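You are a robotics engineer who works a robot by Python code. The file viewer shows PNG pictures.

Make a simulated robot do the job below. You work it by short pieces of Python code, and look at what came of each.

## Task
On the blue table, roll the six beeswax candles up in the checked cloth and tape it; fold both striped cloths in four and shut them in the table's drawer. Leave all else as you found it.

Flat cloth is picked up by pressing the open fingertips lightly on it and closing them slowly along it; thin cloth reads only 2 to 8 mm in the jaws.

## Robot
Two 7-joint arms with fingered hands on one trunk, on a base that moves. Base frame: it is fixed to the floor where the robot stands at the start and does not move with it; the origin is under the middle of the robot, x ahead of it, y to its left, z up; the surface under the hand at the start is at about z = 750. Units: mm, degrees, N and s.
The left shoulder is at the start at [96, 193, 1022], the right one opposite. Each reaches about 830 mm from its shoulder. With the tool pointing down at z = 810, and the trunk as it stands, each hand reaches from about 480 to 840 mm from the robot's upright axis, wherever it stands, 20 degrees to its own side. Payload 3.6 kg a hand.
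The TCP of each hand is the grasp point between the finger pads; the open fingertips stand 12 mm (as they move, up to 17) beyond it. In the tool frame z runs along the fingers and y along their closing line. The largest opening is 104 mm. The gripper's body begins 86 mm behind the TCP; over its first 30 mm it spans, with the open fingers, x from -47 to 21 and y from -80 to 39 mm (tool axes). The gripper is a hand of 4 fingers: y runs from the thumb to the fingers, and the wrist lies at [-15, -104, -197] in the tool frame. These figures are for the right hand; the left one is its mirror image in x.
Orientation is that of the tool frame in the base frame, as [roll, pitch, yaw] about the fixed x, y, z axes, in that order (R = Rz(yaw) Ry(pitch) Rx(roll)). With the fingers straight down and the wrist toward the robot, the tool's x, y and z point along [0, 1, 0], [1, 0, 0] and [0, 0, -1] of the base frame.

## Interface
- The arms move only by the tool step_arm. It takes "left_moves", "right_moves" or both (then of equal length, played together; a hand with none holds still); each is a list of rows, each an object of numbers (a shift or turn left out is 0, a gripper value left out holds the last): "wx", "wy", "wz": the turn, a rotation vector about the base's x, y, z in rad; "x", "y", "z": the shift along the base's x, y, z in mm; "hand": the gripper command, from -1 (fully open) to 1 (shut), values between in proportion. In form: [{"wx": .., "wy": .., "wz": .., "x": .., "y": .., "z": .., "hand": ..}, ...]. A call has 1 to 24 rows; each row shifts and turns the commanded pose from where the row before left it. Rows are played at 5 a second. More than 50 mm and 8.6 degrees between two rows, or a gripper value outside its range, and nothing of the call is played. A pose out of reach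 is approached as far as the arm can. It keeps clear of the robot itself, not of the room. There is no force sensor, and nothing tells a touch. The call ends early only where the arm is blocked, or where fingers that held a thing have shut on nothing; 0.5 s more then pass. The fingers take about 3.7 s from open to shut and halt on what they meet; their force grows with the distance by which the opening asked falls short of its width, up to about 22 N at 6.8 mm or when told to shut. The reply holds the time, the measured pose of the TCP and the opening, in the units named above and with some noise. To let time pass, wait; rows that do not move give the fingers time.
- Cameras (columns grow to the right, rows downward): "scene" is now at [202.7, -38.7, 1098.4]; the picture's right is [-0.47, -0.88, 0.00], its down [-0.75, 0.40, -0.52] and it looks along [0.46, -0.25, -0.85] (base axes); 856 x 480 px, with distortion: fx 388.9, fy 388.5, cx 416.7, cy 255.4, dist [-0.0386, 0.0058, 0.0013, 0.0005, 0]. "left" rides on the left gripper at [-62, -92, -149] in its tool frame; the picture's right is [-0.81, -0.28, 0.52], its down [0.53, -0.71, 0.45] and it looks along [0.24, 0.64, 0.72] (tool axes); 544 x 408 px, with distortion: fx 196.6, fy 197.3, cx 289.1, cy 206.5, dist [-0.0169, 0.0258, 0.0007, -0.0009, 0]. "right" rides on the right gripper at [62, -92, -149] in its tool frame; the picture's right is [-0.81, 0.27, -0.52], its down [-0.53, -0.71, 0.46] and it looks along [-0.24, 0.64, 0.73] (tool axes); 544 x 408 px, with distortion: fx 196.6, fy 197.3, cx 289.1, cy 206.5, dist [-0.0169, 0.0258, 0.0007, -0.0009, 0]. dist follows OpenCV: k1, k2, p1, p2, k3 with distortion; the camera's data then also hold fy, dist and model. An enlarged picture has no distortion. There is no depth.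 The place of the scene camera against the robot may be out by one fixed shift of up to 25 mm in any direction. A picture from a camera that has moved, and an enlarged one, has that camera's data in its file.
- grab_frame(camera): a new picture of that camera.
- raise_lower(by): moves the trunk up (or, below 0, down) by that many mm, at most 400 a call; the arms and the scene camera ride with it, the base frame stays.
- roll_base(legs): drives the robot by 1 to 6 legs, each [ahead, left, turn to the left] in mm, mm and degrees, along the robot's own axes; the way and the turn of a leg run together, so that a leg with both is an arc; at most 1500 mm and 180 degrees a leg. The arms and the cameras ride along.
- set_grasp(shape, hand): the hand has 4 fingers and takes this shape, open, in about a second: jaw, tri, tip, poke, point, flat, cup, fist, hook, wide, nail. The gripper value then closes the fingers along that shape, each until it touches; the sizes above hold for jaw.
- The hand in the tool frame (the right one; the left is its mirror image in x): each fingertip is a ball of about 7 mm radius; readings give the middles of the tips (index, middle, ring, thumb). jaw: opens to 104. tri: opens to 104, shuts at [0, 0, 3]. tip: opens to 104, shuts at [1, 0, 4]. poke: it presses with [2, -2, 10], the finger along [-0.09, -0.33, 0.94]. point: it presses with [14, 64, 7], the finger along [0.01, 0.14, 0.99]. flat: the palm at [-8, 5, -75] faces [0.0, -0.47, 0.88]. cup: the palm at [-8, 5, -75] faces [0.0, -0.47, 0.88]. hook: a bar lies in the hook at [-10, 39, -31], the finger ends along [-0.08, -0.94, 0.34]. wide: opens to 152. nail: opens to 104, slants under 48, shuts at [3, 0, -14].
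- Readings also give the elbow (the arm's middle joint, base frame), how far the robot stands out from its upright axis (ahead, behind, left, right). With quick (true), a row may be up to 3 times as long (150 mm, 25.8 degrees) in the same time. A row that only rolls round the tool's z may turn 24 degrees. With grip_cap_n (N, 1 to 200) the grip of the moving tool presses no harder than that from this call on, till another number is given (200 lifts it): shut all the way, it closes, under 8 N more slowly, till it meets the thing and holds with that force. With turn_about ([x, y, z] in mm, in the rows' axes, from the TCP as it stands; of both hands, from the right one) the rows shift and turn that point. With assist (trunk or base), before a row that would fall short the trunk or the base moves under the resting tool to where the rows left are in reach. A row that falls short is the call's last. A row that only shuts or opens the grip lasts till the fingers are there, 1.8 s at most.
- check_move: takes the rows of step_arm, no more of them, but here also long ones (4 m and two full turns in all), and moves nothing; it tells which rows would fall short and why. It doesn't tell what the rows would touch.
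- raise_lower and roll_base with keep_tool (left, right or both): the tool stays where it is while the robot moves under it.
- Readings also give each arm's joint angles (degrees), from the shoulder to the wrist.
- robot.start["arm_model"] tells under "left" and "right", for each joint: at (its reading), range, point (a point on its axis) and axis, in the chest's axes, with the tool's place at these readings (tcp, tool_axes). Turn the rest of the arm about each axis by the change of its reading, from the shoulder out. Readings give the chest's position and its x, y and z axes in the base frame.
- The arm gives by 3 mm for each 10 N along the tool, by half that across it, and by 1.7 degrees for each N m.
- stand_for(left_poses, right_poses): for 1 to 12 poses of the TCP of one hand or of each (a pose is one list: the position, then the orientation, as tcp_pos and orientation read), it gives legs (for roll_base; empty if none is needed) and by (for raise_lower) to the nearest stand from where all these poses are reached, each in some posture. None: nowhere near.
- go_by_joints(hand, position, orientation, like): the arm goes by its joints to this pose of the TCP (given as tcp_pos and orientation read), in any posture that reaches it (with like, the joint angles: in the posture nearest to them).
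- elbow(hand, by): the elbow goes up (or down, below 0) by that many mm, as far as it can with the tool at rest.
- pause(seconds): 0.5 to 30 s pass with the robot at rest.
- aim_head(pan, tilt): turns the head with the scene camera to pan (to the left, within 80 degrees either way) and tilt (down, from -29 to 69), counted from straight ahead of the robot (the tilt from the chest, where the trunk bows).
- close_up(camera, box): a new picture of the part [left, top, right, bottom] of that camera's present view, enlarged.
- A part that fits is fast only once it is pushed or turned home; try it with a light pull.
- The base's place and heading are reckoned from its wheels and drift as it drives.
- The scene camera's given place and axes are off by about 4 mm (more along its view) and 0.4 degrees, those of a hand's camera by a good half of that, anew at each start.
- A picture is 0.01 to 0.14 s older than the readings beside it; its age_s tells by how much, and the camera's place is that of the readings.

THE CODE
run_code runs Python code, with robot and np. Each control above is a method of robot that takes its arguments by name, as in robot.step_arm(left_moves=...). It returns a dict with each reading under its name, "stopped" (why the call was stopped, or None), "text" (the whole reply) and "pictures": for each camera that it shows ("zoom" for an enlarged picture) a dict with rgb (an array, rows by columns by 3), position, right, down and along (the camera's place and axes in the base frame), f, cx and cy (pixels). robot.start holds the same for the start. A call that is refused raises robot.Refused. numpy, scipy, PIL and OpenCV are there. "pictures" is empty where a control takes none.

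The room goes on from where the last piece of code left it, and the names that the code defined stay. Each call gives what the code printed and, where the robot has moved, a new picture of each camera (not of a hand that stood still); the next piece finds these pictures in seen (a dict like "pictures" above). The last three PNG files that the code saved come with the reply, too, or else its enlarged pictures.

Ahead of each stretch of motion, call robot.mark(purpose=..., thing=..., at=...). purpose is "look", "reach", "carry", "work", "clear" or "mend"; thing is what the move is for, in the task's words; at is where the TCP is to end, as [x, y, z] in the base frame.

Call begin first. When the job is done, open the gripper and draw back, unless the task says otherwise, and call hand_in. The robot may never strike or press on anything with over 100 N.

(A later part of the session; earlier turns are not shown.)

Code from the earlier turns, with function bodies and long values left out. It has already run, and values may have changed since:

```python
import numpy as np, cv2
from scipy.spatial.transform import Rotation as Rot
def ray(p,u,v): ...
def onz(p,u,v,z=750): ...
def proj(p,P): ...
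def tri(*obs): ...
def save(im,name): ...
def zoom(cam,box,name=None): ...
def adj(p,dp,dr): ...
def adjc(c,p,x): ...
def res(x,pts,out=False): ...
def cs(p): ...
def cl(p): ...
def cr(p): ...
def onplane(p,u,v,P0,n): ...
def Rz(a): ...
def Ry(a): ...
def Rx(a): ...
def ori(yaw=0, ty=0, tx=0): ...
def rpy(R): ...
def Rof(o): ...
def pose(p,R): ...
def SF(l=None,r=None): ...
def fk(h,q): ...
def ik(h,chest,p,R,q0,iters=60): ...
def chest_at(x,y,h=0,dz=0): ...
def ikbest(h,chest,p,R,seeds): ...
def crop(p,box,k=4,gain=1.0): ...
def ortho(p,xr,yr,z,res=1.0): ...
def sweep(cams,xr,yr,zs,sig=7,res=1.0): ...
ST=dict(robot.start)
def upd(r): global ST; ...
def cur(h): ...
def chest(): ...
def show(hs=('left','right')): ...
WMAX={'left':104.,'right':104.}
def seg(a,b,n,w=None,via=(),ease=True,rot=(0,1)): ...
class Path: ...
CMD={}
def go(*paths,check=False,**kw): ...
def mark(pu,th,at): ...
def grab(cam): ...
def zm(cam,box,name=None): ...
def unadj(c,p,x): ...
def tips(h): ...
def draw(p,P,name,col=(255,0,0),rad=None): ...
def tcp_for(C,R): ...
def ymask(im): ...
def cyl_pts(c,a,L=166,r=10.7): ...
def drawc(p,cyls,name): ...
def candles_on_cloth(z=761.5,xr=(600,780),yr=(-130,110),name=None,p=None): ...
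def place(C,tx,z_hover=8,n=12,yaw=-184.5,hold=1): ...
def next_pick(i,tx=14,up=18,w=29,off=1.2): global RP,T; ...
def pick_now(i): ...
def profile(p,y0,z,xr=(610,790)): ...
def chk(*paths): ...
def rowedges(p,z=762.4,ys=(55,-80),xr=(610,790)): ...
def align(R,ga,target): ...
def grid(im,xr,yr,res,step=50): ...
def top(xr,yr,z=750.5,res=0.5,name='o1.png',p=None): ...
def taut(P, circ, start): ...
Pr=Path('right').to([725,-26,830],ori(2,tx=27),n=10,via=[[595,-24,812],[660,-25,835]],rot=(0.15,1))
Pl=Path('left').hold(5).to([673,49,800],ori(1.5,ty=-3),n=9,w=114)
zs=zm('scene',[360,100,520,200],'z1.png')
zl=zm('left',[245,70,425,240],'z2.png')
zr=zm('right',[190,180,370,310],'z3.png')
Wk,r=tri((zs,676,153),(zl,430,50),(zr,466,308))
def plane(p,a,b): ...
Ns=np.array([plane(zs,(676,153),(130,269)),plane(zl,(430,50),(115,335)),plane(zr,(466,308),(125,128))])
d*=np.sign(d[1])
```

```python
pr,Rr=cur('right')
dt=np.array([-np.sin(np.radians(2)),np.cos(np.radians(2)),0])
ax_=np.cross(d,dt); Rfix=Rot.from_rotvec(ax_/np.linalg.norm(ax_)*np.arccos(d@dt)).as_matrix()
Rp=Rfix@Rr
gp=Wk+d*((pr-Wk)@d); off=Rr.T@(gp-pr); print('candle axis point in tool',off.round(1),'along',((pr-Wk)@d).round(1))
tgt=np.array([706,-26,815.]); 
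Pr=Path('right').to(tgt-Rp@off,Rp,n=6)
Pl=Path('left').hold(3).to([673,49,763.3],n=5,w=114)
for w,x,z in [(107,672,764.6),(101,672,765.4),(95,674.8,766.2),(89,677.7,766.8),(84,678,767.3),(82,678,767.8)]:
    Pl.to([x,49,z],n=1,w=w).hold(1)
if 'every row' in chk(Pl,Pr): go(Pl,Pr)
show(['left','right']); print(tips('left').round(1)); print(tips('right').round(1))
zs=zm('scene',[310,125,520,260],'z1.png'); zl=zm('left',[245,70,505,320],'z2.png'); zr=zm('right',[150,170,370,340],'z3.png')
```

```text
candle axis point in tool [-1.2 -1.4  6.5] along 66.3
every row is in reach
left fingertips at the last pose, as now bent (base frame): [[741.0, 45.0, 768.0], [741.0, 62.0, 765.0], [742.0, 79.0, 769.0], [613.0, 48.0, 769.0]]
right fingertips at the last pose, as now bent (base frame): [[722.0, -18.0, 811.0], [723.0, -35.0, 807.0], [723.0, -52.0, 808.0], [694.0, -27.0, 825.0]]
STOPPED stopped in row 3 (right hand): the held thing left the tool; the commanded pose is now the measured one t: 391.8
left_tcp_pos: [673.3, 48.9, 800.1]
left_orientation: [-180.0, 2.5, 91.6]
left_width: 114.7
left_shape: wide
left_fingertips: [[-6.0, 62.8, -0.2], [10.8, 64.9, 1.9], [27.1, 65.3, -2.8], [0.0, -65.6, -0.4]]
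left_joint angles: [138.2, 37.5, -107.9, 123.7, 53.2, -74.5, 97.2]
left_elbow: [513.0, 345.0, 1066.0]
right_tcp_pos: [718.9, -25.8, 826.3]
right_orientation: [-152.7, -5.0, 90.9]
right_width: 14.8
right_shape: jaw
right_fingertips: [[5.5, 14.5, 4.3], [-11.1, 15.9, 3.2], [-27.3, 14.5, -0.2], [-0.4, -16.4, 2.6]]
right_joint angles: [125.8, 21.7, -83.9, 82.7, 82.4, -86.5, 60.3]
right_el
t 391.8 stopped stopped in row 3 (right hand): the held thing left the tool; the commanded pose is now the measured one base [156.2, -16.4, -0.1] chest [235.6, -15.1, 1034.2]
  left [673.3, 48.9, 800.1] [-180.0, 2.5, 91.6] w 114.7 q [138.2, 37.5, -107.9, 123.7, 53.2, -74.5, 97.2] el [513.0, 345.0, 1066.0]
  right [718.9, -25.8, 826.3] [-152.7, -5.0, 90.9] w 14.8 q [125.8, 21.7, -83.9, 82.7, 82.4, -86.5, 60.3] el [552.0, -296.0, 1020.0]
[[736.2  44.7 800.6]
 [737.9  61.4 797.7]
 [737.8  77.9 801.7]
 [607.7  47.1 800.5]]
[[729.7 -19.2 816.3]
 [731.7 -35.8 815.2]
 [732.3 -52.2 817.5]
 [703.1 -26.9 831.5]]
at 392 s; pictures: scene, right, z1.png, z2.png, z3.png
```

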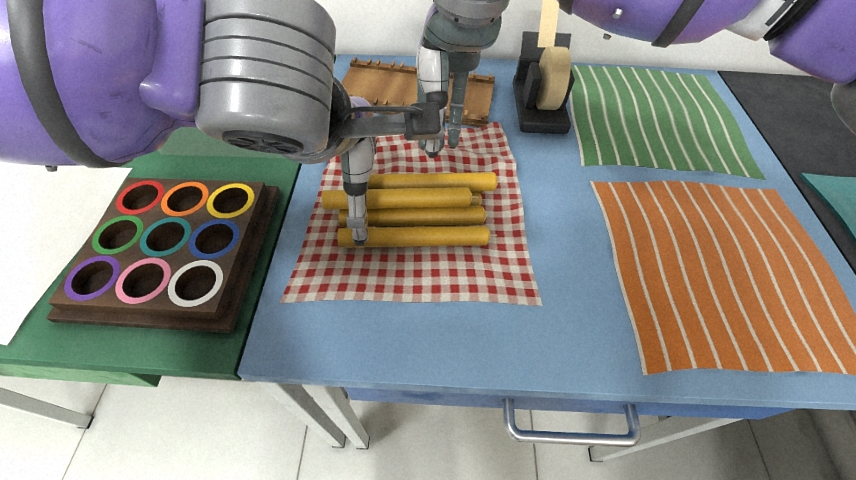

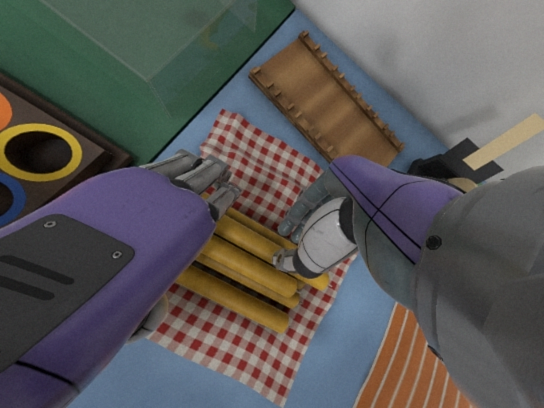

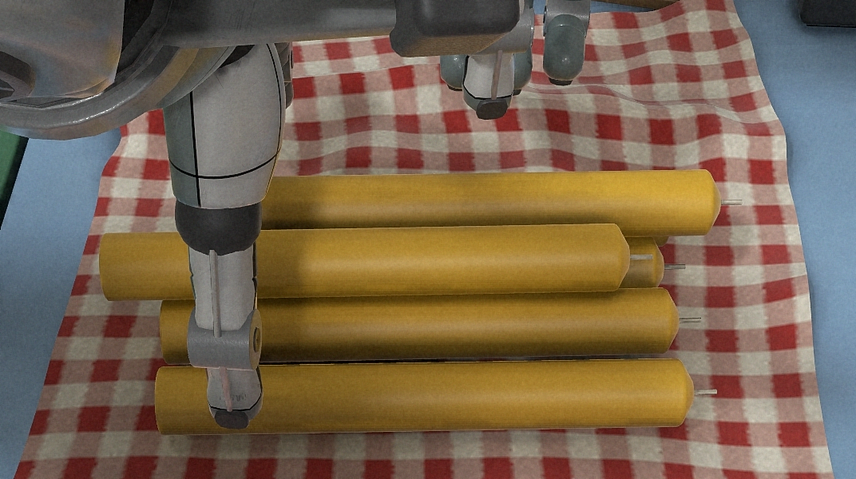

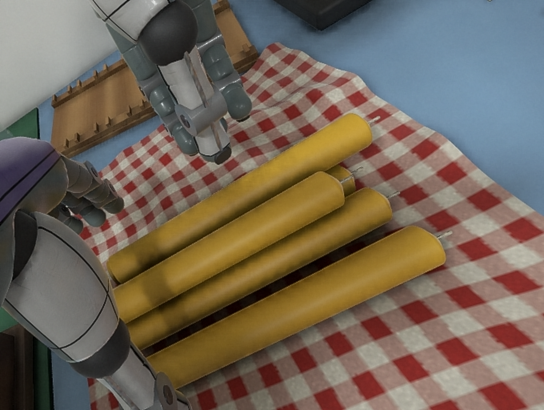

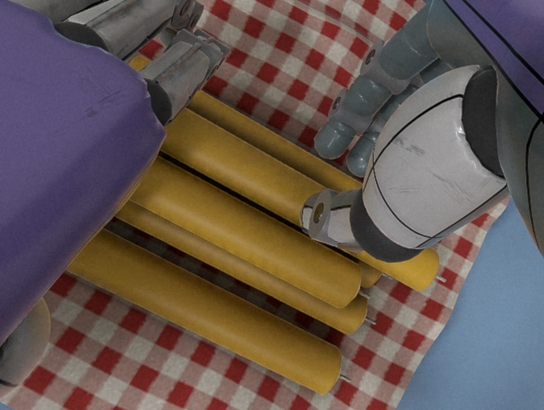

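```python
print('A',tri((zs,720,203),(zl,372,122),(zr,437,277)))
print('t2',tri((zs,630,257),(zl,341,181),(zr,359,292)))
print('b2',tri((zs,679,320),(zl,387,198),(zr,365,319)),'t1',tri((zs,694,393),(zl,438,236),(zr,340,375)),'b3',onz(zs,664,267,762.5))
def cyl_edge(p,u,v,z,side):
    o,w=ray(p,u,v); w2=np.array([w[0],w[2]]); n=np.array([-w2[1],w2[0]])/np.linalg.norm(w2)
    n*=np.sign(n[0])*side   # silhouette normal
    t=(z+11.1*n[1]-o[2])/w[2]; P=o+w*t; return np.array([P[0]-11.1*n[0],P[1],z]).round(1)
print('b4',cyl_edge(zr,205,93,762.5,1),cyl_edge(zr,355,177,762.5,1))
print('A left',cyl_edge(zr,190,109,781,1), cyl_edge(zs,290,176,781,1))
print('t1 left',cyl_edge(zs,280,432,762.5,-1))
```

```text
A (array([ 706.2, -107.1,  780.1]), [1.3, 0.7, 0.8])
t2 (array([681.9, -74.2, 779.7]), [1.2, 1.4, 0.8])
b2 (array([670.3, -91.7, 761.4]), [0.9, 1.4, 0.8]) t1 (array([641.2, -94.3, 759.8]), [1.2, 1.6, 0.8]) b3 [691.7 -88.6 762.5]
b4 [714.3  38.2 762.5] [717.9 -50.2 762.5]
A left [703.   38.5 781. ] [699.7  38.4 781. ]
t1 left [635.3  39.3 762.5]
at 392 s; pictures: none, as the robot has not moved
```

```python
CMD['right']=cur('right'); CMD['left']=cur('left')
Pl=Path('left').to([674.5,49,763.3],ori(1.5,ty=-3),n=5,w=114)
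for w,x,z in [(107,674,764.6),(101,673.5,765.4),(95,675,766.2),(89,677.5,766.8),(84,678,767.3),(82,678,767.8)]:
    Pl.to([x,49,z],n=1,w=w).hold(1)
Pr=Path('right').to([800,-100,815],ori(90,ty=-4,tx=-2),n=14,w=90,via=[[750,-60,840]])
if 'every row' in chk(Pl,Pr):
    mark('mend','six beeswax candles',[678,49,768]); go(Pl,Pr)
    upd(robot.set_grasp(shape='tip',hand='right'))
show(['left','right']); print(tips('left').round(1))
zs=zm('scene',[300,110,540,310],'z1.png'); zl=zm('left',[245,70,505,320],'z2.png'); zr=zm('right',[110,90,340,320],'z3.png')
```

```text
every row is in reach
left fingertips at the last pose, as now bent (base frame): [[741.0, 45.0, 768.0], [742.0, 62.0, 765.0], [742.0, 78.0, 769.0], [613.0, 47.0, 769.0]]
right fingertips at the last pose, as now bent (base frame): [[794.0, -85.0, 811.0], [811.0, -85.0, 812.0], [828.0, -85.0, 817.0], [800.0, -116.0, 811.0]]
t 397.4 stopped None base [156.2, -16.4, -0.1] chest [235.7, -14.9, 1034.1]
  left [678.2, 49.0, 768.0] [180.0, 3.0, 91.7] w 80.3 q [133.5, 37.1, -109.2, 121.8, 47.9, -72.8, 98.3] el [517.0, 344.0, 1044.0]
  right [800.1, -100.1, 814.7] [177.9, 4.2, 179.6] w 97.5 q [114.8, 27.3, -67.7, 60.1, 104.6, -76.3, -63.3] el [537.0, -327.0, 973.0]
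[[727.   43.6 763.8]
 [725.7  60.9 763.4]
 [726.9  78.3 765.8]
 [626.8  47.4 766. ]]
at 399 s; pictures: scene, right, left, z1.png, z2.png, z3.png
```

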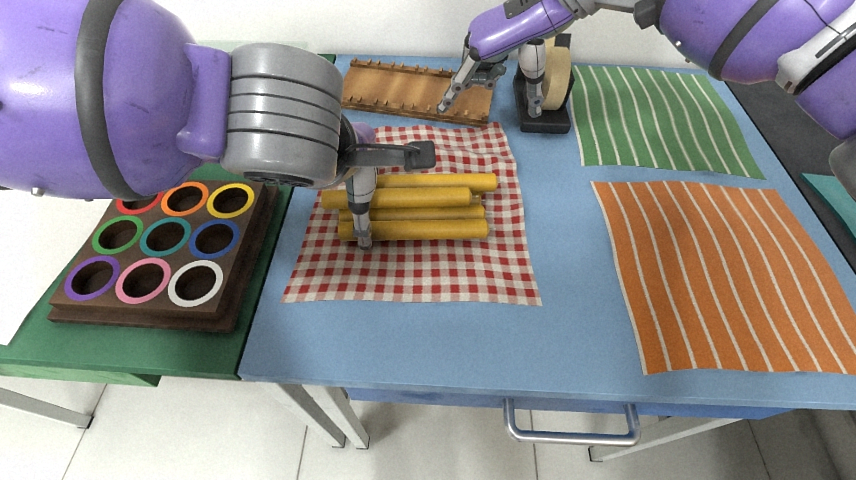

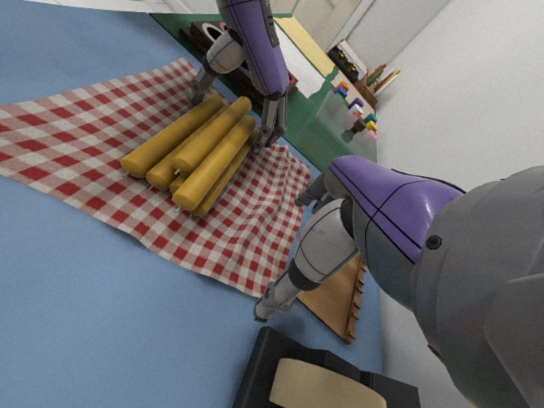

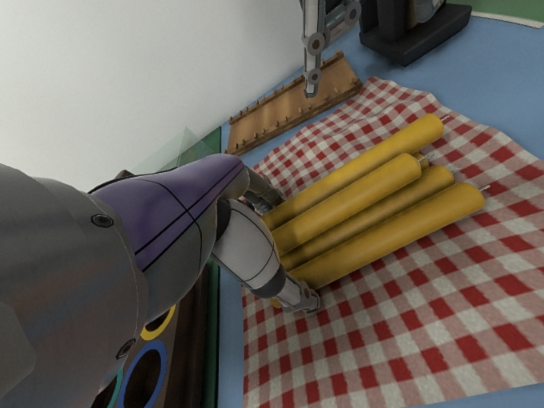

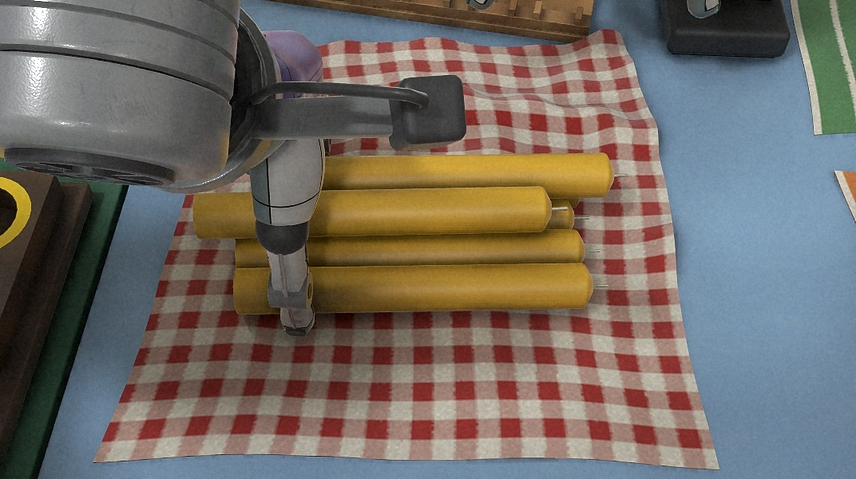

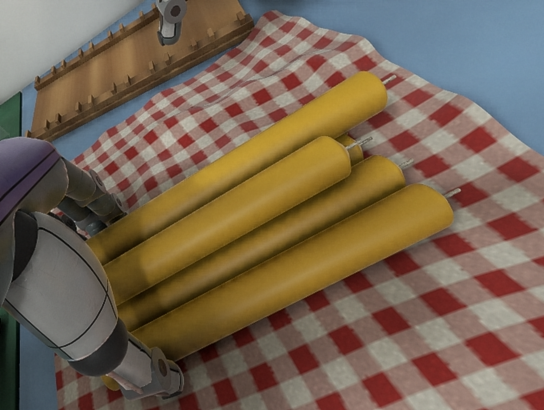

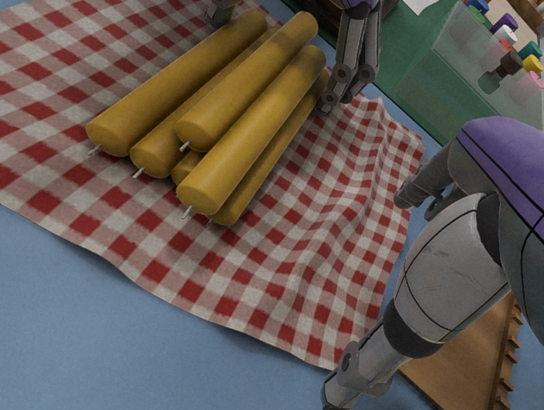

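```python
for k,(a,b,c) in {'b1':((593,286),(444,195),(99,147)),'b2':((585,247),(400,168),(143,170)),'t2':((552,210),(349,147),(189,143)),'A':((614,176),(383,82),(191,207))}.items(): print(k,tri((zs,*a),(zl,*b),(zr,*c)))
print('b3',onz(zs,575,217,762.5),'b4',onz(zr,219,217,762.5))
z1=zm('scene',[455,105,525,165],'z1.png'); z2=zm('left',[335,60,425,120],'z2.png')
```

```text
b1 (array([649.8, -93.3, 761.4]), [1.3, 1.9, 0.8])
b2 (array([671.7, -91.4, 762.1]), [0.4, 0.7, 0.8])
t2 (array([681.6, -73.8, 780.4]), [1.3, 1.4, 0.3])
A (array([ 704.1, -106. ,  781.1]), [1.4, 1.7, 0.4])
b3 [691.7 -88.3 762.5] b4 [716.  -92.6 762.5]
at 401 s; pictures: z1.png, z2.png
```

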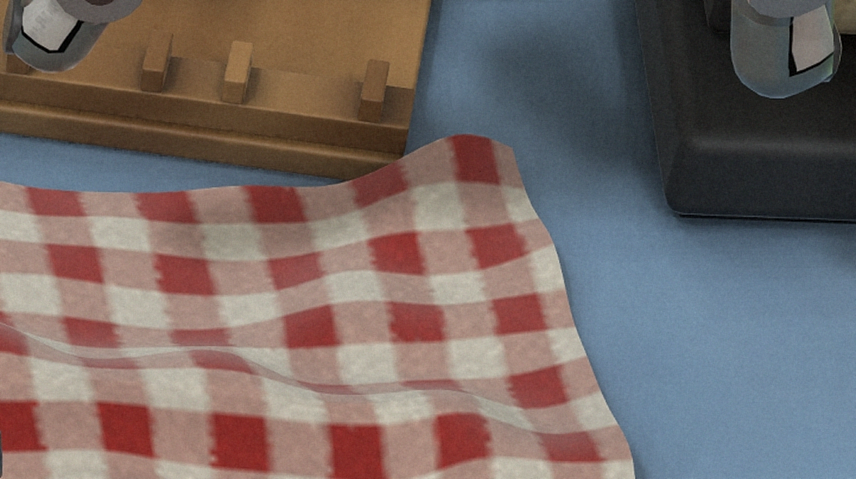

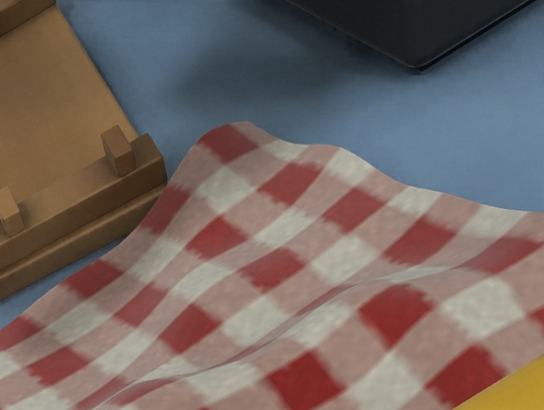

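```python
print(tri((z1,476,160),(z2,228,143)),tri((z1,382,185),(z2,165,210)),tri((z1,498,246),(z2,290,183)))
print(onz(z1,340,183,752.5),onz(z1,553,245,753),onz(z1,513,148,758))
print(onz(zr,334,368,755),onz(zr,385,290,752.5))
```

```text
(array([ 847.3, -124.6,  754.6]), [1.0, 1.0]) (array([ 843.5, -107.2,  751.9]), [1.0, 1.0]) (array([ 829.4, -127.6,  749.6]), [1.0, 1.0])
[841.7 -99.6 752.5] [ 823.9 -136.6  753. ] [ 844.8 -130.9  758. ]
[ 819.1 -133.9  755. ] [838.8 -67.5 752.5]
at 401 s; pictures: none, as the robot has not moved
```

```python
RR=ori(90,ty=-5,tx=-1.5)
Pr=Path('right').to([826,-106,788],RR,n=10,w=29).hold(2).to([828,-106,764],n=4)
if 'every row' in chk(Pr):
    mark('reach','checked cloth',[828,-106,761]); go(Pr)
show(['right']); print(tips('right').round(1))
z1=zm('scene',[445,100,535,165],'z1.png'); zr=zm('right',[235,190,345,310],'z2.png')
```

```text
every row is in reach
right fingertips at the last pose, as now bent (base frame): [[827.0, -49.0, 763.0], [833.0, -111.0, 812.0], [848.0, -114.0, 821.0], [828.0, -166.0, 761.0]]
t 407.2 stopped None base [156.2, -16.4, -0.1] chest [235.6, -14.9, 1034.2]
  right [827.8, -105.2, 764.4] [178.3, 4.7, 179.8] w 30.0 q [112.4, 20.3, -66.9, 43.9, 103.3, -75.7, -74.9] el [547.0, -290.0, 958.0]
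[[ 827.7  -83.3  761.2]
 [ 832.6 -110.5  811.5]
 [ 848.1 -113.9  820.7]
 [ 827.8 -127.5  760.2]]
at 407 s; pictures: scene, right, z1.png, z2.png
```

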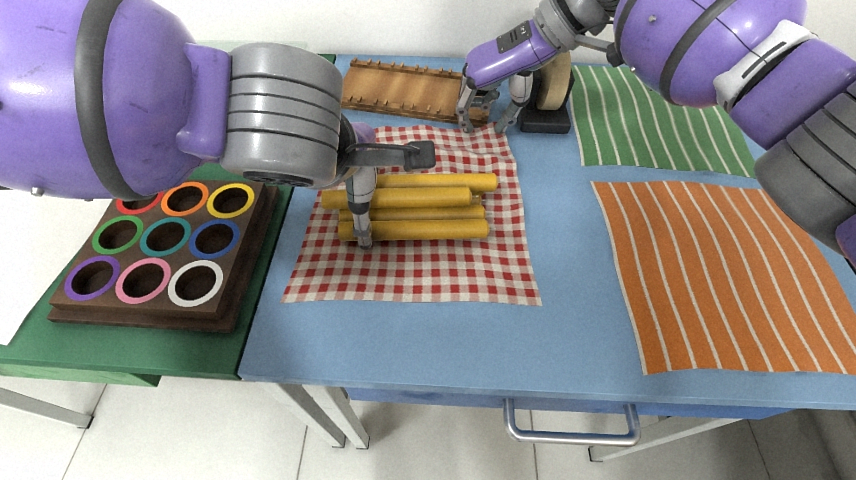

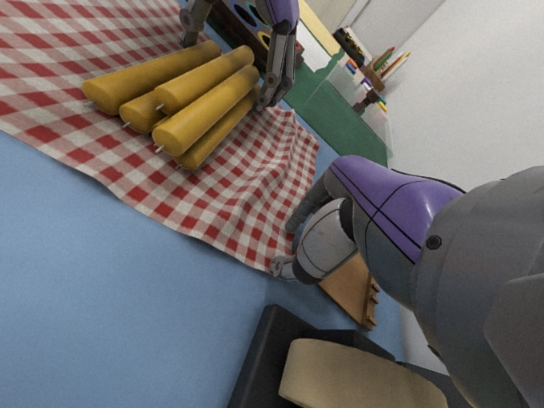

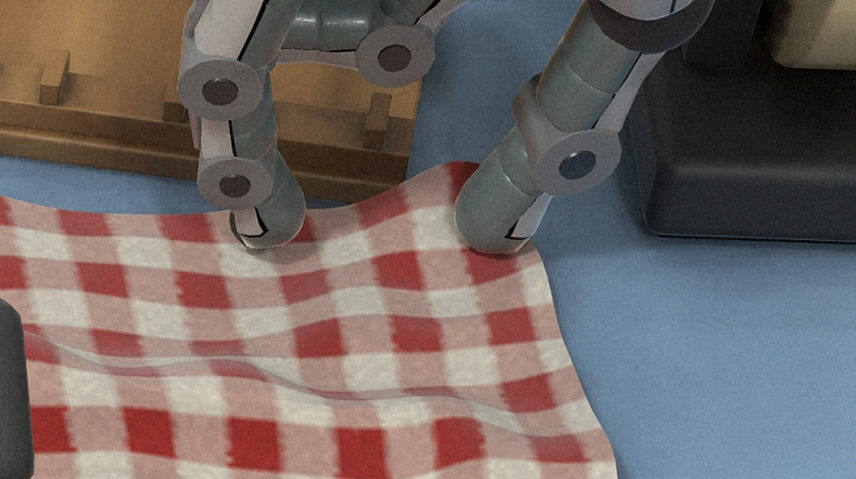

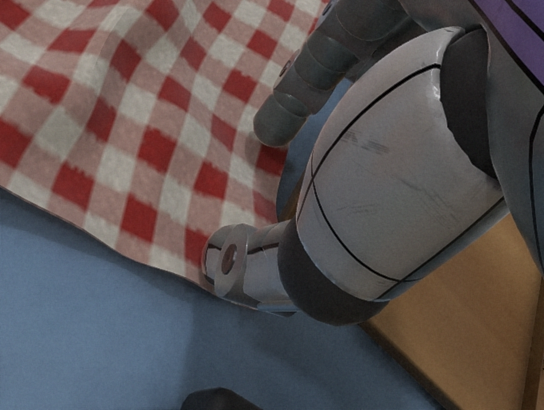

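```python
Pr=Path('right').to([827,-106,760.7],n=2,w=29)
for i,w in enumerate((24,19,14,9,4,0)): Pr.to([827,-106+(i+1)*0.6,760.7],n=1,w=w)
Pr.hold(2,w=0)
go(Pr,grip_cap_n=10); show(['right'])
Pl=Path('left').to([678,49,766.9],n=1,w=88).hold(1,w=94).hold(1,w=100).hold(1,w=105).hold(1).to([678,49,815],n=4,w=105).to([800,84,812],ori(-91,ty=3,tx=-1.5),n=14,w=104,via=[[740,75,830]])
if 'every row' in chk(Pl):
    mark('reach','checked cloth',[812,95,761]); go(Pl)
    upd(robot.set_grasp(shape='tip',hand='left')); WMAX['left']=104.
show(['left','right'])
zs=zm('scene',[300,105,530,250],'z1.png'); zl=zm('left',[250,130,450,340],'z2.png'); zr=zm('right',[235,190,345,310],'z3.png')
```

```text
t 409.8 stopped None base [156.2, -16.4, -0.1] chest [235.5, -14.9, 1034.2]
  right [826.9, -103.1, 761.7] [178.7, 4.8, -179.9] w 9.0 q [112.2, 20.1, -67.0, 44.3, 102.8, -75.4, -74.7] el [547.0, -290.0, 957.0]
every row is in reach
left fingertips at the last pose, as now bent (base frame): [[794.0, 36.0, 807.0], [811.0, 36.0, 809.0], [827.0, 35.0, 814.0], [801.0, 133.0, 807.0]]
t 416.6 stopped None base [156.2, -16.4, -0.1] chest [235.3, -14.9, 1034.9]
  left [800.0, 83.9, 811.2] [178.4, -2.9, -0.9] w 98.7 q [124.5, 28.8, -88.9, 56.6, 123.1, -70.6, -70.5] el [539.0, 302.0, 1012.0]
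  right [826.7, -103.1, 761.6] [178.7, 4.8, 180.0] w 8.6 q [112.0, 20.1, -67.0, 44.1, 102.8, -75.3, -74.8] el [547.0, -289.0, 957.0]
at 417 s; pictures: scene, right, left, z1.png, z2.png, z3.png
```

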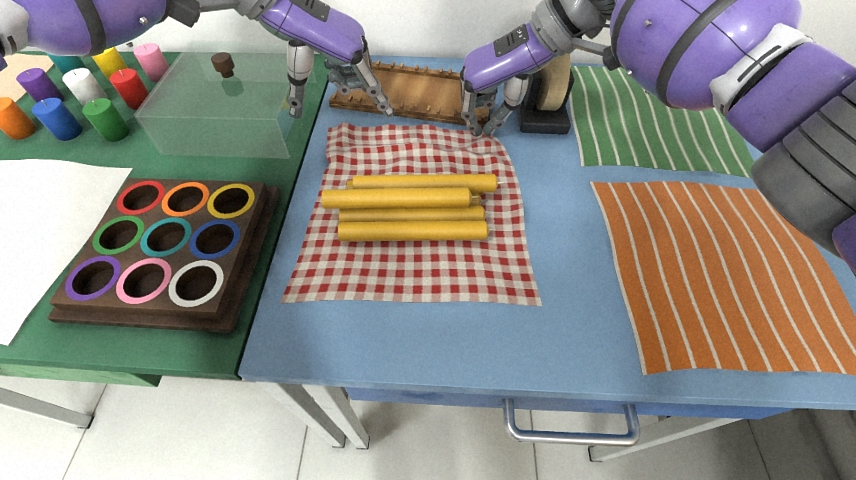

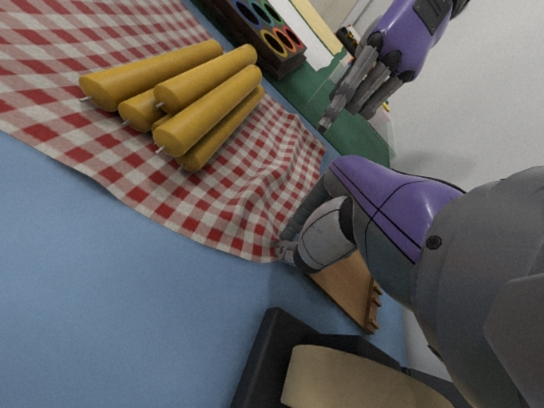

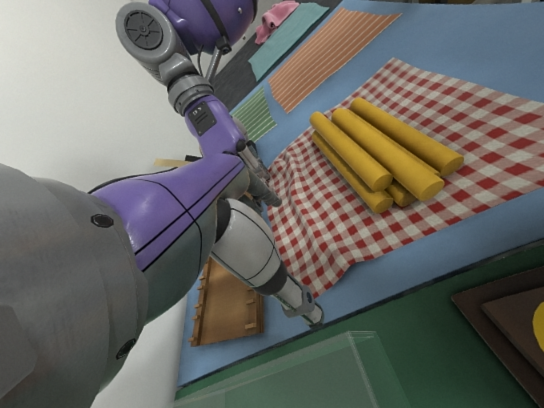

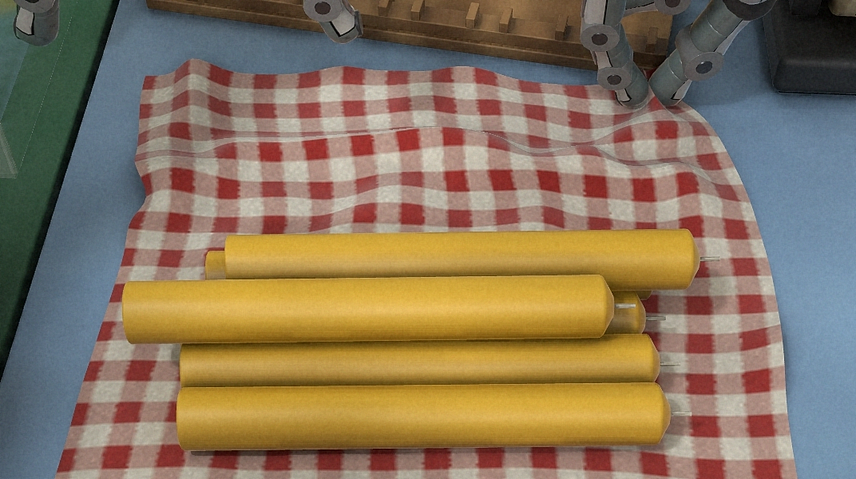

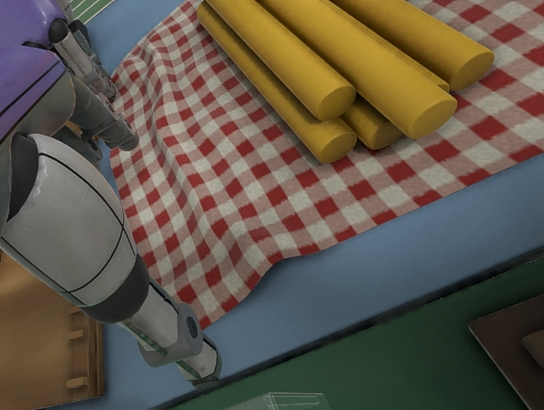

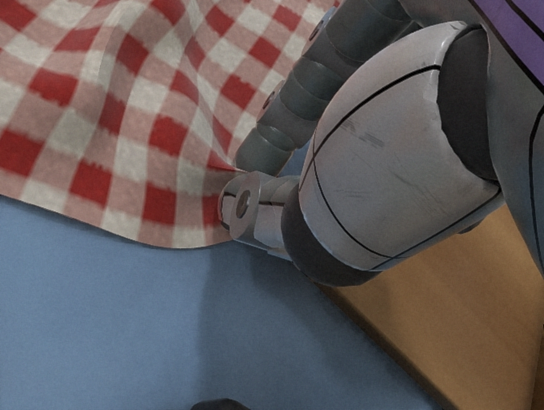

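```python
for n,(u,v,z) in {'FL':(145,76,753),'Lcrest':(195,59,762),'Lin':(265,73,752.5)}.items(): print(n,onz(zs,u,v,z).round(1))
print(tri((zs,140,110),(zl,240,303)), onz(zl,202,330,753))
xh=onz(zs,265,73,752.5)[0]; 
RL=ori(-91,ty=3,tx=-1.5)
xl=min(xh-13,820); print(xl)
Pl=Path('left').to([xl,95,788],RL,n=10,w=29).hold(2).to([xl,95,764],n=4)
if 'every row' in chk(Pl): go(Pl)
show(['left']); print(tips('left').round(1))
z1=zm('scene',[305,100,395,165],'z1.png'); zl=zm('left',[250,190,360,310],'z2.png')
```

```text
FL [840.8 118.2 753. ]
Lcrest [840.8  94.8 762. ]
Lin [843.9  65.5 752.5]
(array([794.8, 115.1, 767.6]), [4.9, 4.9]) [821.6 117.3 753. ]
820
every row is in reach
left fingertips at the last pose, as now bent (base frame): [[819.0, 37.0, 763.0], [827.0, 100.0, 807.0], [842.0, 104.0, 815.0], [821.0, 155.0, 762.0]]
t 420.5 stopped None base [156.2, -16.4, -0.1] chest [235.4, -15.0, 1034.1]
  left [820.3, 94.8, 764.6] [178.4, -2.9, -0.8] w 30.0 q [120.6, 23.4, -90.3, 43.1, 125.7, -71.3, -80.4] el [548.0, 275.0, 990.0]
[[820.5  73.9 761.4]
 [827.3  99.8 811.7]
 [842.  103.  821. ]
 [821.2 116.7 761.3]]
at 420 s; pictures: scene, left, z1.png, z2.png
```

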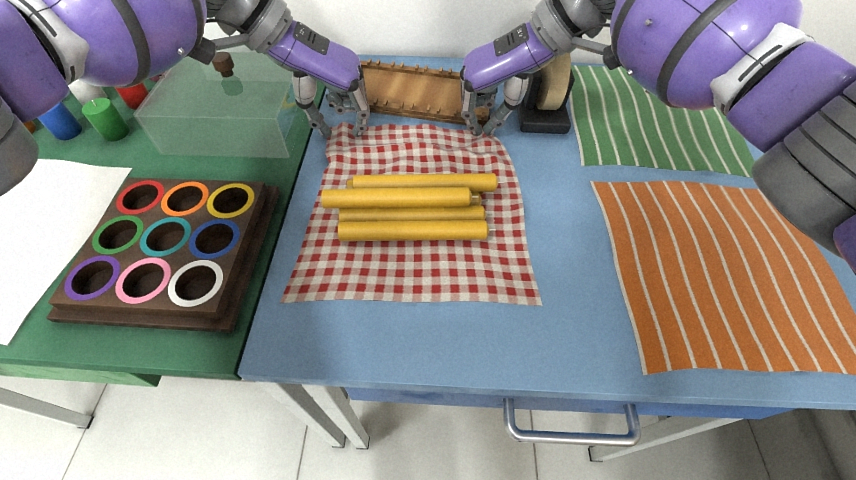

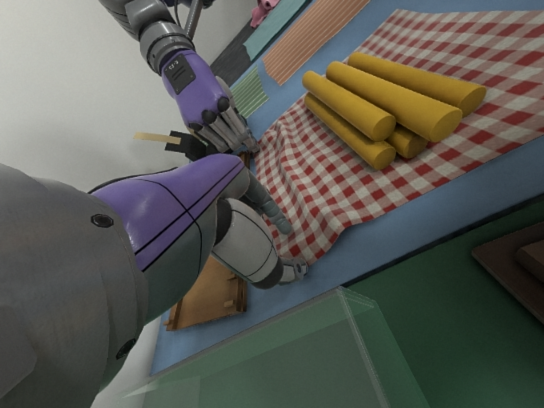

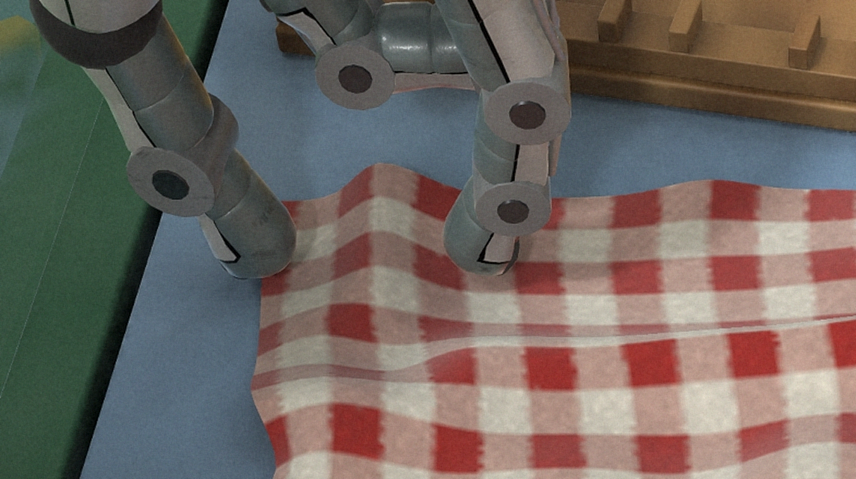

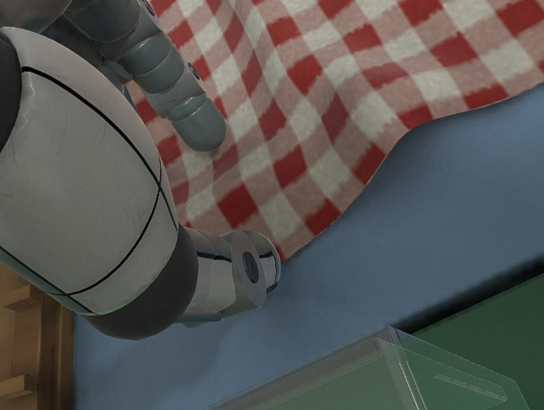

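```python
Pl=Path('left').to([829,95,764],ori(-91,ty=7,tx=-1.5),n=2,w=29).to([829,95,760.6],n=2,w=29)
for i,w in enumerate((24,19,14,9,4,0)): Pl.to([829,95-(i+1)*0.6,760.6],n=1,w=w)
Pl.hold(2,w=0)
if 'every row' in chk(Pl): go(Pl,grip_cap_n=10)
show(['left','right'])
circ=[(714.5,763),(703,782),(680.5,782),(648,763)]
for P in [(810,790),(778,818),(738,834),(698,834),(668,824),(650,812),(640,802),(632,793),(626,784)]: print(P,taut(P,circ,(714.5,751)))
Pl=Path('left').to([670,91,824],ori(-91,ty=42,tx=-5),n=17,via=[[810,91,790],[777,91,817],[737,91,832],[698,91,833]])
Pr=Path('right').to([674,-103,824],ori(90,ty=-42,tx=-5),n=17,via=[[810,-103,790],[779,-103,817],[740,-103,832],[702,-103,833]])
if ST['left_width']>4 and 'every row' in chk(Pl,Pr):
    mark('work','checked cloth',[636,-103,795]); go(Pl,Pr)
show(['left','right'])
zs=zm('scene',[285,105,555,300],'z1.png'); zl=zm('left',[230,60,500,330],'z2.png'); zr=zm('right',[80,60,350,330],'z3.png')
```

```text
every row is in reach
left fingertips at the last pose, as now bent (base frame): [[829.0, 71.0, 757.0], [832.0, 97.0, 808.0], [847.0, 99.0, 818.0], [830.0, 114.0, 757.0]]
t 423.8 stopped None base [156.2, -16.4, -0.1] chest [235.2, -15.0, 1034.2]
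  left [828.4, 91.3, 762.0] [178.6, -7.2, -0.8] w 9.8 q [120.1, 24.9, -89.7, 47.0, 123.6, -66.6, -80.7] el [545.0, 282.0, 988.0]
  right [826.6, -103.0, 761.6] [178.7, 4.8, -179.9] w 8.6 q [112.1, 20.1, -67.0, 44.3, 102.8, -75.4, -74.7] el [547.0, -290.0, 957.0]
(810, 790) 103.3
(778, 818) 93.4
(738, 834) 90.8
(698, 834) 95.5
(668, 824) 105.4
(650, 812) 115.8
(640, 802) 123.4
(632, 793) 130.9
(626, 784) 137.8
every row is in reach
left fingertips at the last pose, as now bent (base frame): [[670.0, 83.0, 819.0], [638.0, 99.0, 871.0], [645.0, 101.0, 887.0], [671.0, 98.0, 821.0]]
right fingertips at the last pose, as now bent (base frame): [[675.0, -96.0, 820.0], [642.0, -110.0, 871.0], [650.0, -113.0, 887.0], [675.0, -111.0, 820.0]]
t 427.7 stopped None base [156.2, -16.4, -0.1] chest [235.6, -15.0, 1034.8]
  left [670.2, 91.4, 822.0] [173.7, -41.8, 2.9] w 7.0 q [123.4, 67.0, -97.7, 130.1, 60.4, -27.8, -26.6] el [400.0, 454.0, 1010.0]
  right [674.9, -103.2, 822.7] [173.6, 41.6, 175.9] w 8.6 q [96.8, 61.3, -66.8, 129.8, 59.1, -41.2, -31.0] el [407.0, -469.0, 946.0]
at 428 s; pictures: scene, right, left, z1.png, z2.png, z3.png
```

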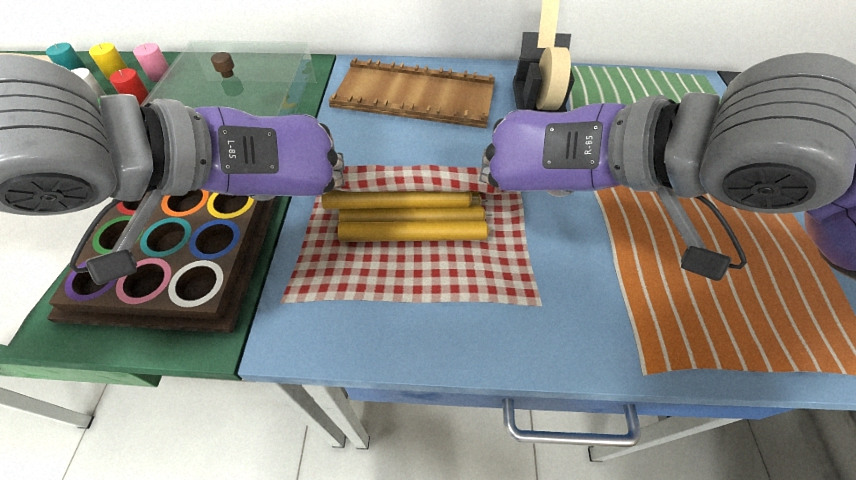

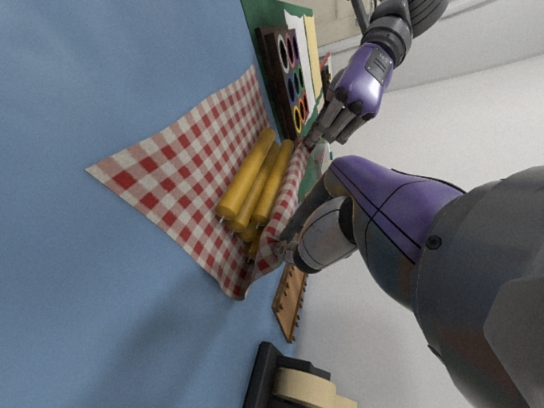

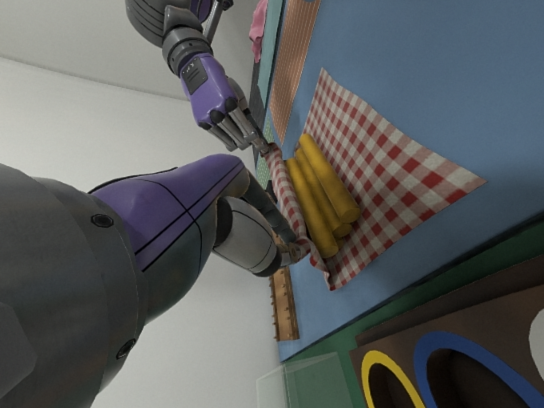

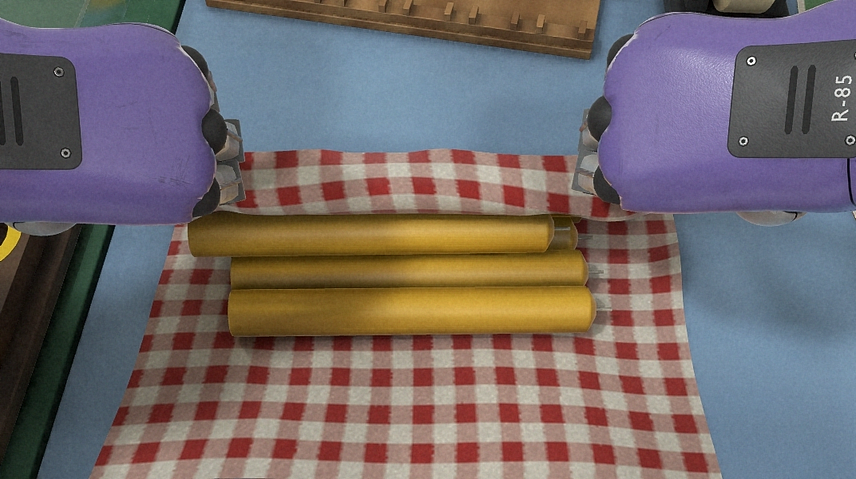

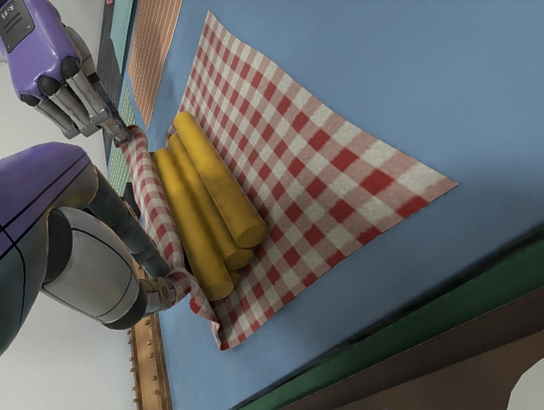

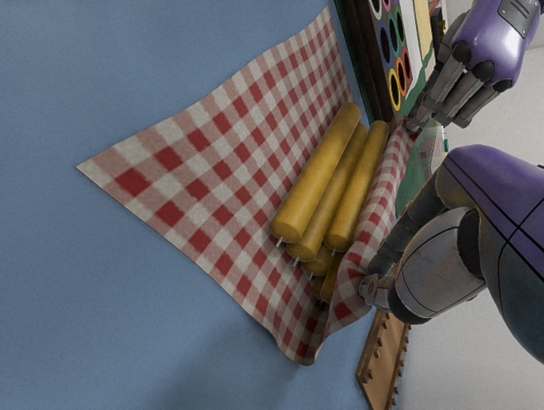

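```python
Pl=Path('left').to([643,91,805],ori(-91,ty=52,tx=-5),n=7,via=[[655,91,816]])
Pr=Path('right').to([648,-103,805],ori(90,ty=-52,tx=-5),n=7,via=[[660,-103,816]])
if 'every row' in chk(Pl,Pr): go(Pl,Pr)
show(['left','right'])
zs=zm('scene',[285,130,555,300],'z1.png'); zl=zm('left',[240,110,440,310],'z2.png'); zr=zm('right',[150,120,350,320],'z3.png')
```

```text
every row is in reach
left fingertips at the last pose, as now bent (base frame): [[644.0, 83.0, 803.0], [604.0, 98.0, 846.0], [608.0, 102.0, 864.0], [644.0, 99.0, 803.0]]
right fingertips at the last pose, as now bent (base frame): [[649.0, -96.0, 803.0], [607.0, -110.0, 847.0], [612.0, -112.0, 864.0], [649.0, -111.0, 803.0]]
t 429.6 stopped None base [156.2, -16.4, -0.1] chest [235.5, -14.9, 1034.9]
  left [642.5, 90.9, 805.8] [172.1, -51.6, 5.6] w 7.0 q [105.8, 71.3, -89.7, 139.1, 23.7, -28.6, -7.0] el [371.0, 464.0, 977.0]
  right [647.5, -103.1, 805.9] [171.4, 51.9, 173.2] w 8.6 q [82.4, 64.8, -63.8, 138.8, 30.5, -36.9, -19.2] el [373.0, -479.0, 923.0]
at 430 s; pictures: scene, right, left, z1.png, z2.png, z3.png
```

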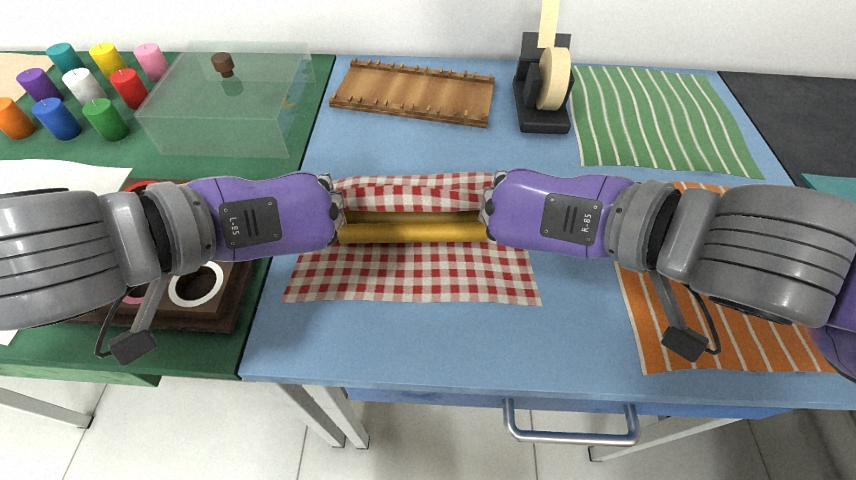

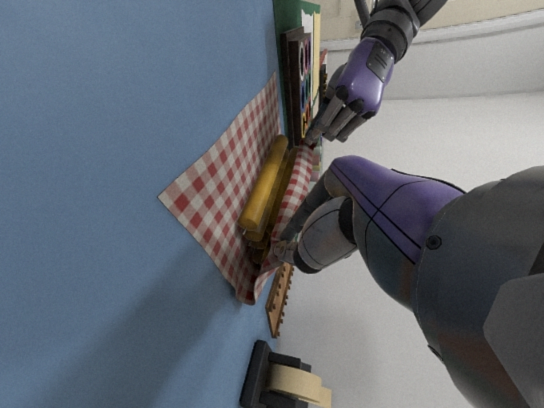

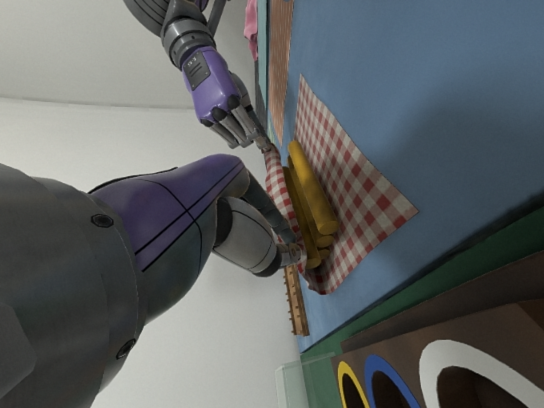

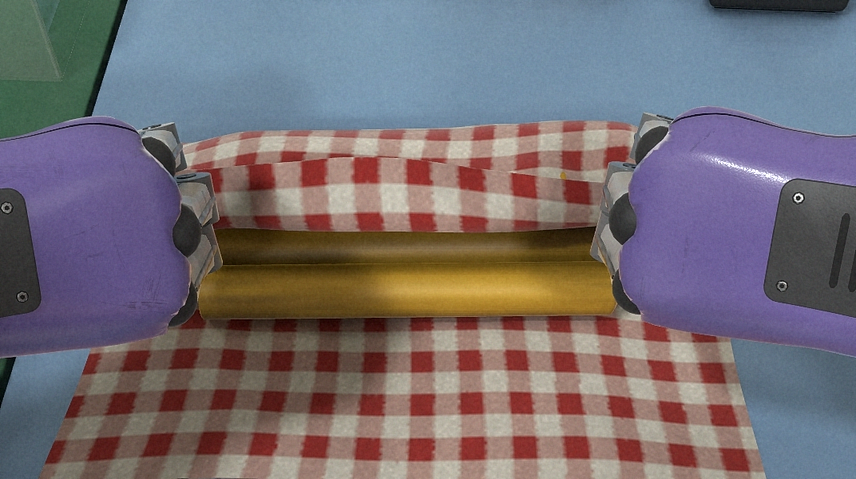

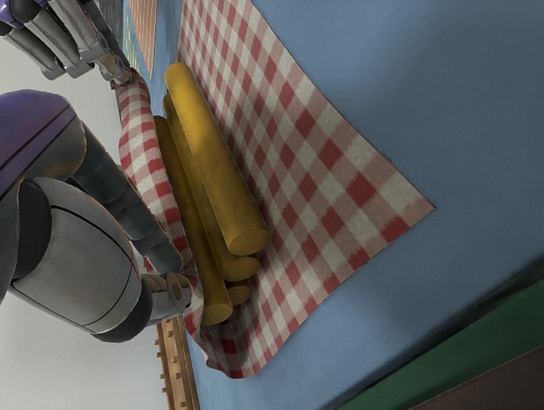

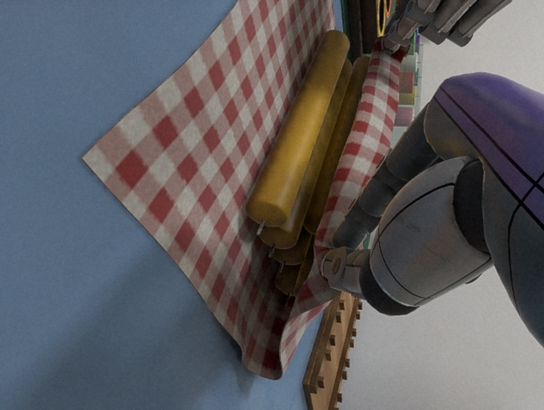

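```python
print(zs['f'],zs['position'])
print([onz(zs,u,160,815).round(1) for u in (312,365,418,470,527,580)])
print([onz(zs,u,222,797).round(1) for u in (255,316,372,428,484,538)])
print([onz(zs,u,447,751.8).round(1) for u in (155,215,280,345,410,470)])
print('far outline',[onz(zs,u,v,790).round(1) for u,v in ((250,131),(420,127),(600,120))])
print('b1',onz(zr,262,224,762.5),onz(zl,248,241,762.5),'b2',onz(zr,275,246,762.5),onz(zl,238,268,762.5),'t2',onz(zl,217,312,781.5))
print('b1 scene',cyl_edge(zs,300,319,762.5,-1),cyl_edge(zs,550,316,762.5,-1))
print('right fold',onz(zr,250,365,752),onz(zr,281,377,770),'left fold',onz(zl,245,378,752),onz(zl,207,362,775))
```

```text
1085.3 [ 373.    -9.1 1112.9]
[array([663.1,  30.7, 815. ]), array([663.3,  10.7, 815. ]), array([663.4,  -9.3, 815. ]), array([663.5, -28.9, 815. ]), array([663.7, -50.4, 815. ]), array([663.8, -70.5, 815. ])]
[array([647.9,  53. , 797. ]), array([648. ,  29.7, 797. ]), array([648.2,   8.2, 797. ]), array([648.3, -13.2, 797. ]), array([648.4, -34.7, 797. ]), array([648.6, -55.4, 797. ])]
[array([574.6,  90. , 751.8]), array([574.7,  67.3, 751.8]), array([574.9,  42.6, 751.8]), array([575. ,  18. , 751.8]), array([575.1,  -6.7, 751.8]), array([575.2, -29.5, 751.8])]
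far outline [array([703.9,  60.9, 790. ]), array([706.8, -10.1, 790. ]), array([711.5, -85.9, 790. ])]
b1 [641.8 -95.7 762.5] [642.9  76.6 762.5] b2 [665.4 -92.6 762.5] [665.9  76.8 762.5] t2 [664.5 100.8 781.5]
b1 scene [640.9  38.3 762.5] [642.9 -63.3 762.5]
right fold [ 713.6 -139.1  752. ] [ 716.5 -141.5  770. ] left fold [738.5 109.5 752. ] [730.1  99.4 775. ]
at 430 s; pictures: none, as the robot has not moved
```

```python
s1=grab('scene'); print('tray',onz(s1,232,331,750),onz(s1,226,312,785),onz(s1,50,322,750))
RL2=Rz(8)@ori(-91,ty=74,tx=-5); RR2=ori(90,ty=-74,tx=-5)
print(np.array([641,92,811])+RL2@np.array([-62,-92,-149]), np.array([645,-105,811])+RR2@np.array([62,-92,-149]))
RL2b=Rz(-8)@ori(-91,ty=74,tx=-5); print(np.array([641,92,811])+RL2b@np.array([-62,-92,-149]))
for R in (RL2,RL2b):
    Pl=Path('left').to([641,93,811],R,n=6); Pr=Path('right').to([645,-105,811],RR2,n=6); chk(Pl,Pr)
```

```text
tray [526.5 175.1 750. ] [530.6 168.1 785. ] [534.1 370.3 750. ]
[470.9 161.8 784.5] [ 484.7 -195.   784.5]
[496.7 206.  784.5]
every row is in reach
left fingertips at the last pose, as now bent (base frame): [[645.0, 85.0, 809.0], [589.0, 92.0, 833.0], [586.0, 95.0, 851.0], [642.0, 101.0, 809.0]]
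right fingertips at the last pose, as now bent (base frame): [[648.0, -97.0, 808.0], [592.0, -110.0, 834.0], [590.0, -112.0, 852.0], [647.0, -113.0, 808.0]]
every row is in reach
left fingertips at the last pose, as now bent (base frame): [[642.0, 85.0, 809.0], [591.0, 106.0, 833.0], [588.0, 110.0, 851.0], [644.0, 101.0, 809.0]]
right fingertips at the last pose, as now bent (base frame): [[648.0, -97.0, 808.0], [592.0, -110.0, 834.0], [590.0, -112.0, 852.0], [647.0, -113.0, 808.0]]
at 430 s; pictures: scene
```

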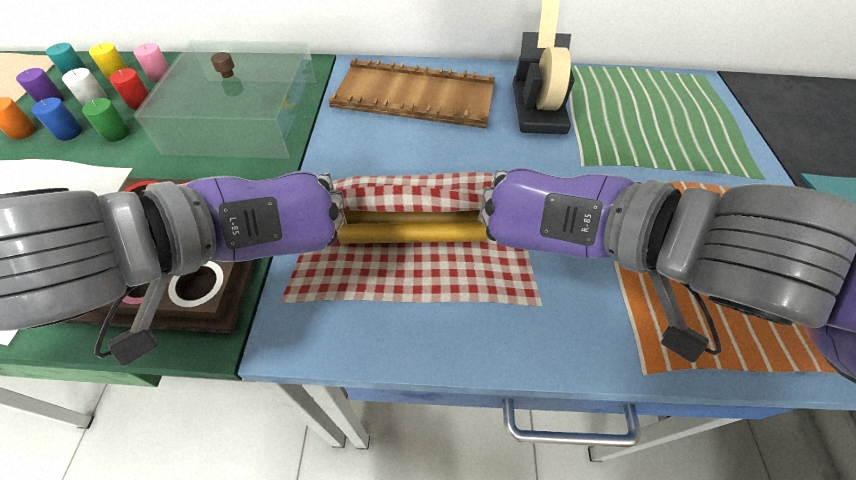

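```python
RL2=Rz(6)@ori(-91,ty=73,tx=-5); RR2=ori(90,ty=-73,tx=-5)
Pl=Path('left').to([640.5,93,810],RL2,n=6); Pr=Path('right').to([644.5,-105,810],RR2,n=6)
go(Pl,Pr)
show(['left','right'])
zs=zm('scene',[285,130,555,300],'z1.png'); zl=zm('left',[240,110,440,310],'z2.png'); zr=zm('right',[150,120,350,320],'z3.png')
```

```text
t 431.3 stopped None base [156.2, -16.4, -0.1] chest [235.7, -15.0, 1034.1]
  left [640.3, 92.7, 809.4] [163.5, -72.5, 20.6] w 7.0 q [82.3, 68.2, -82.5, 143.0, -29.5, -41.5, 13.4] el [356.0, 457.0, 925.0]
  right [645.3, -104.8, 809.8] [163.4, 72.2, 164.1] w 8.6 q [60.2, 62.8, -55.4, 140.8, -12.9, -31.7, -8.1] el [332.0, -474.0, 878.0]
at 431 s; pictures: scene, right, left, z1.png, z2.png, z3.png
```

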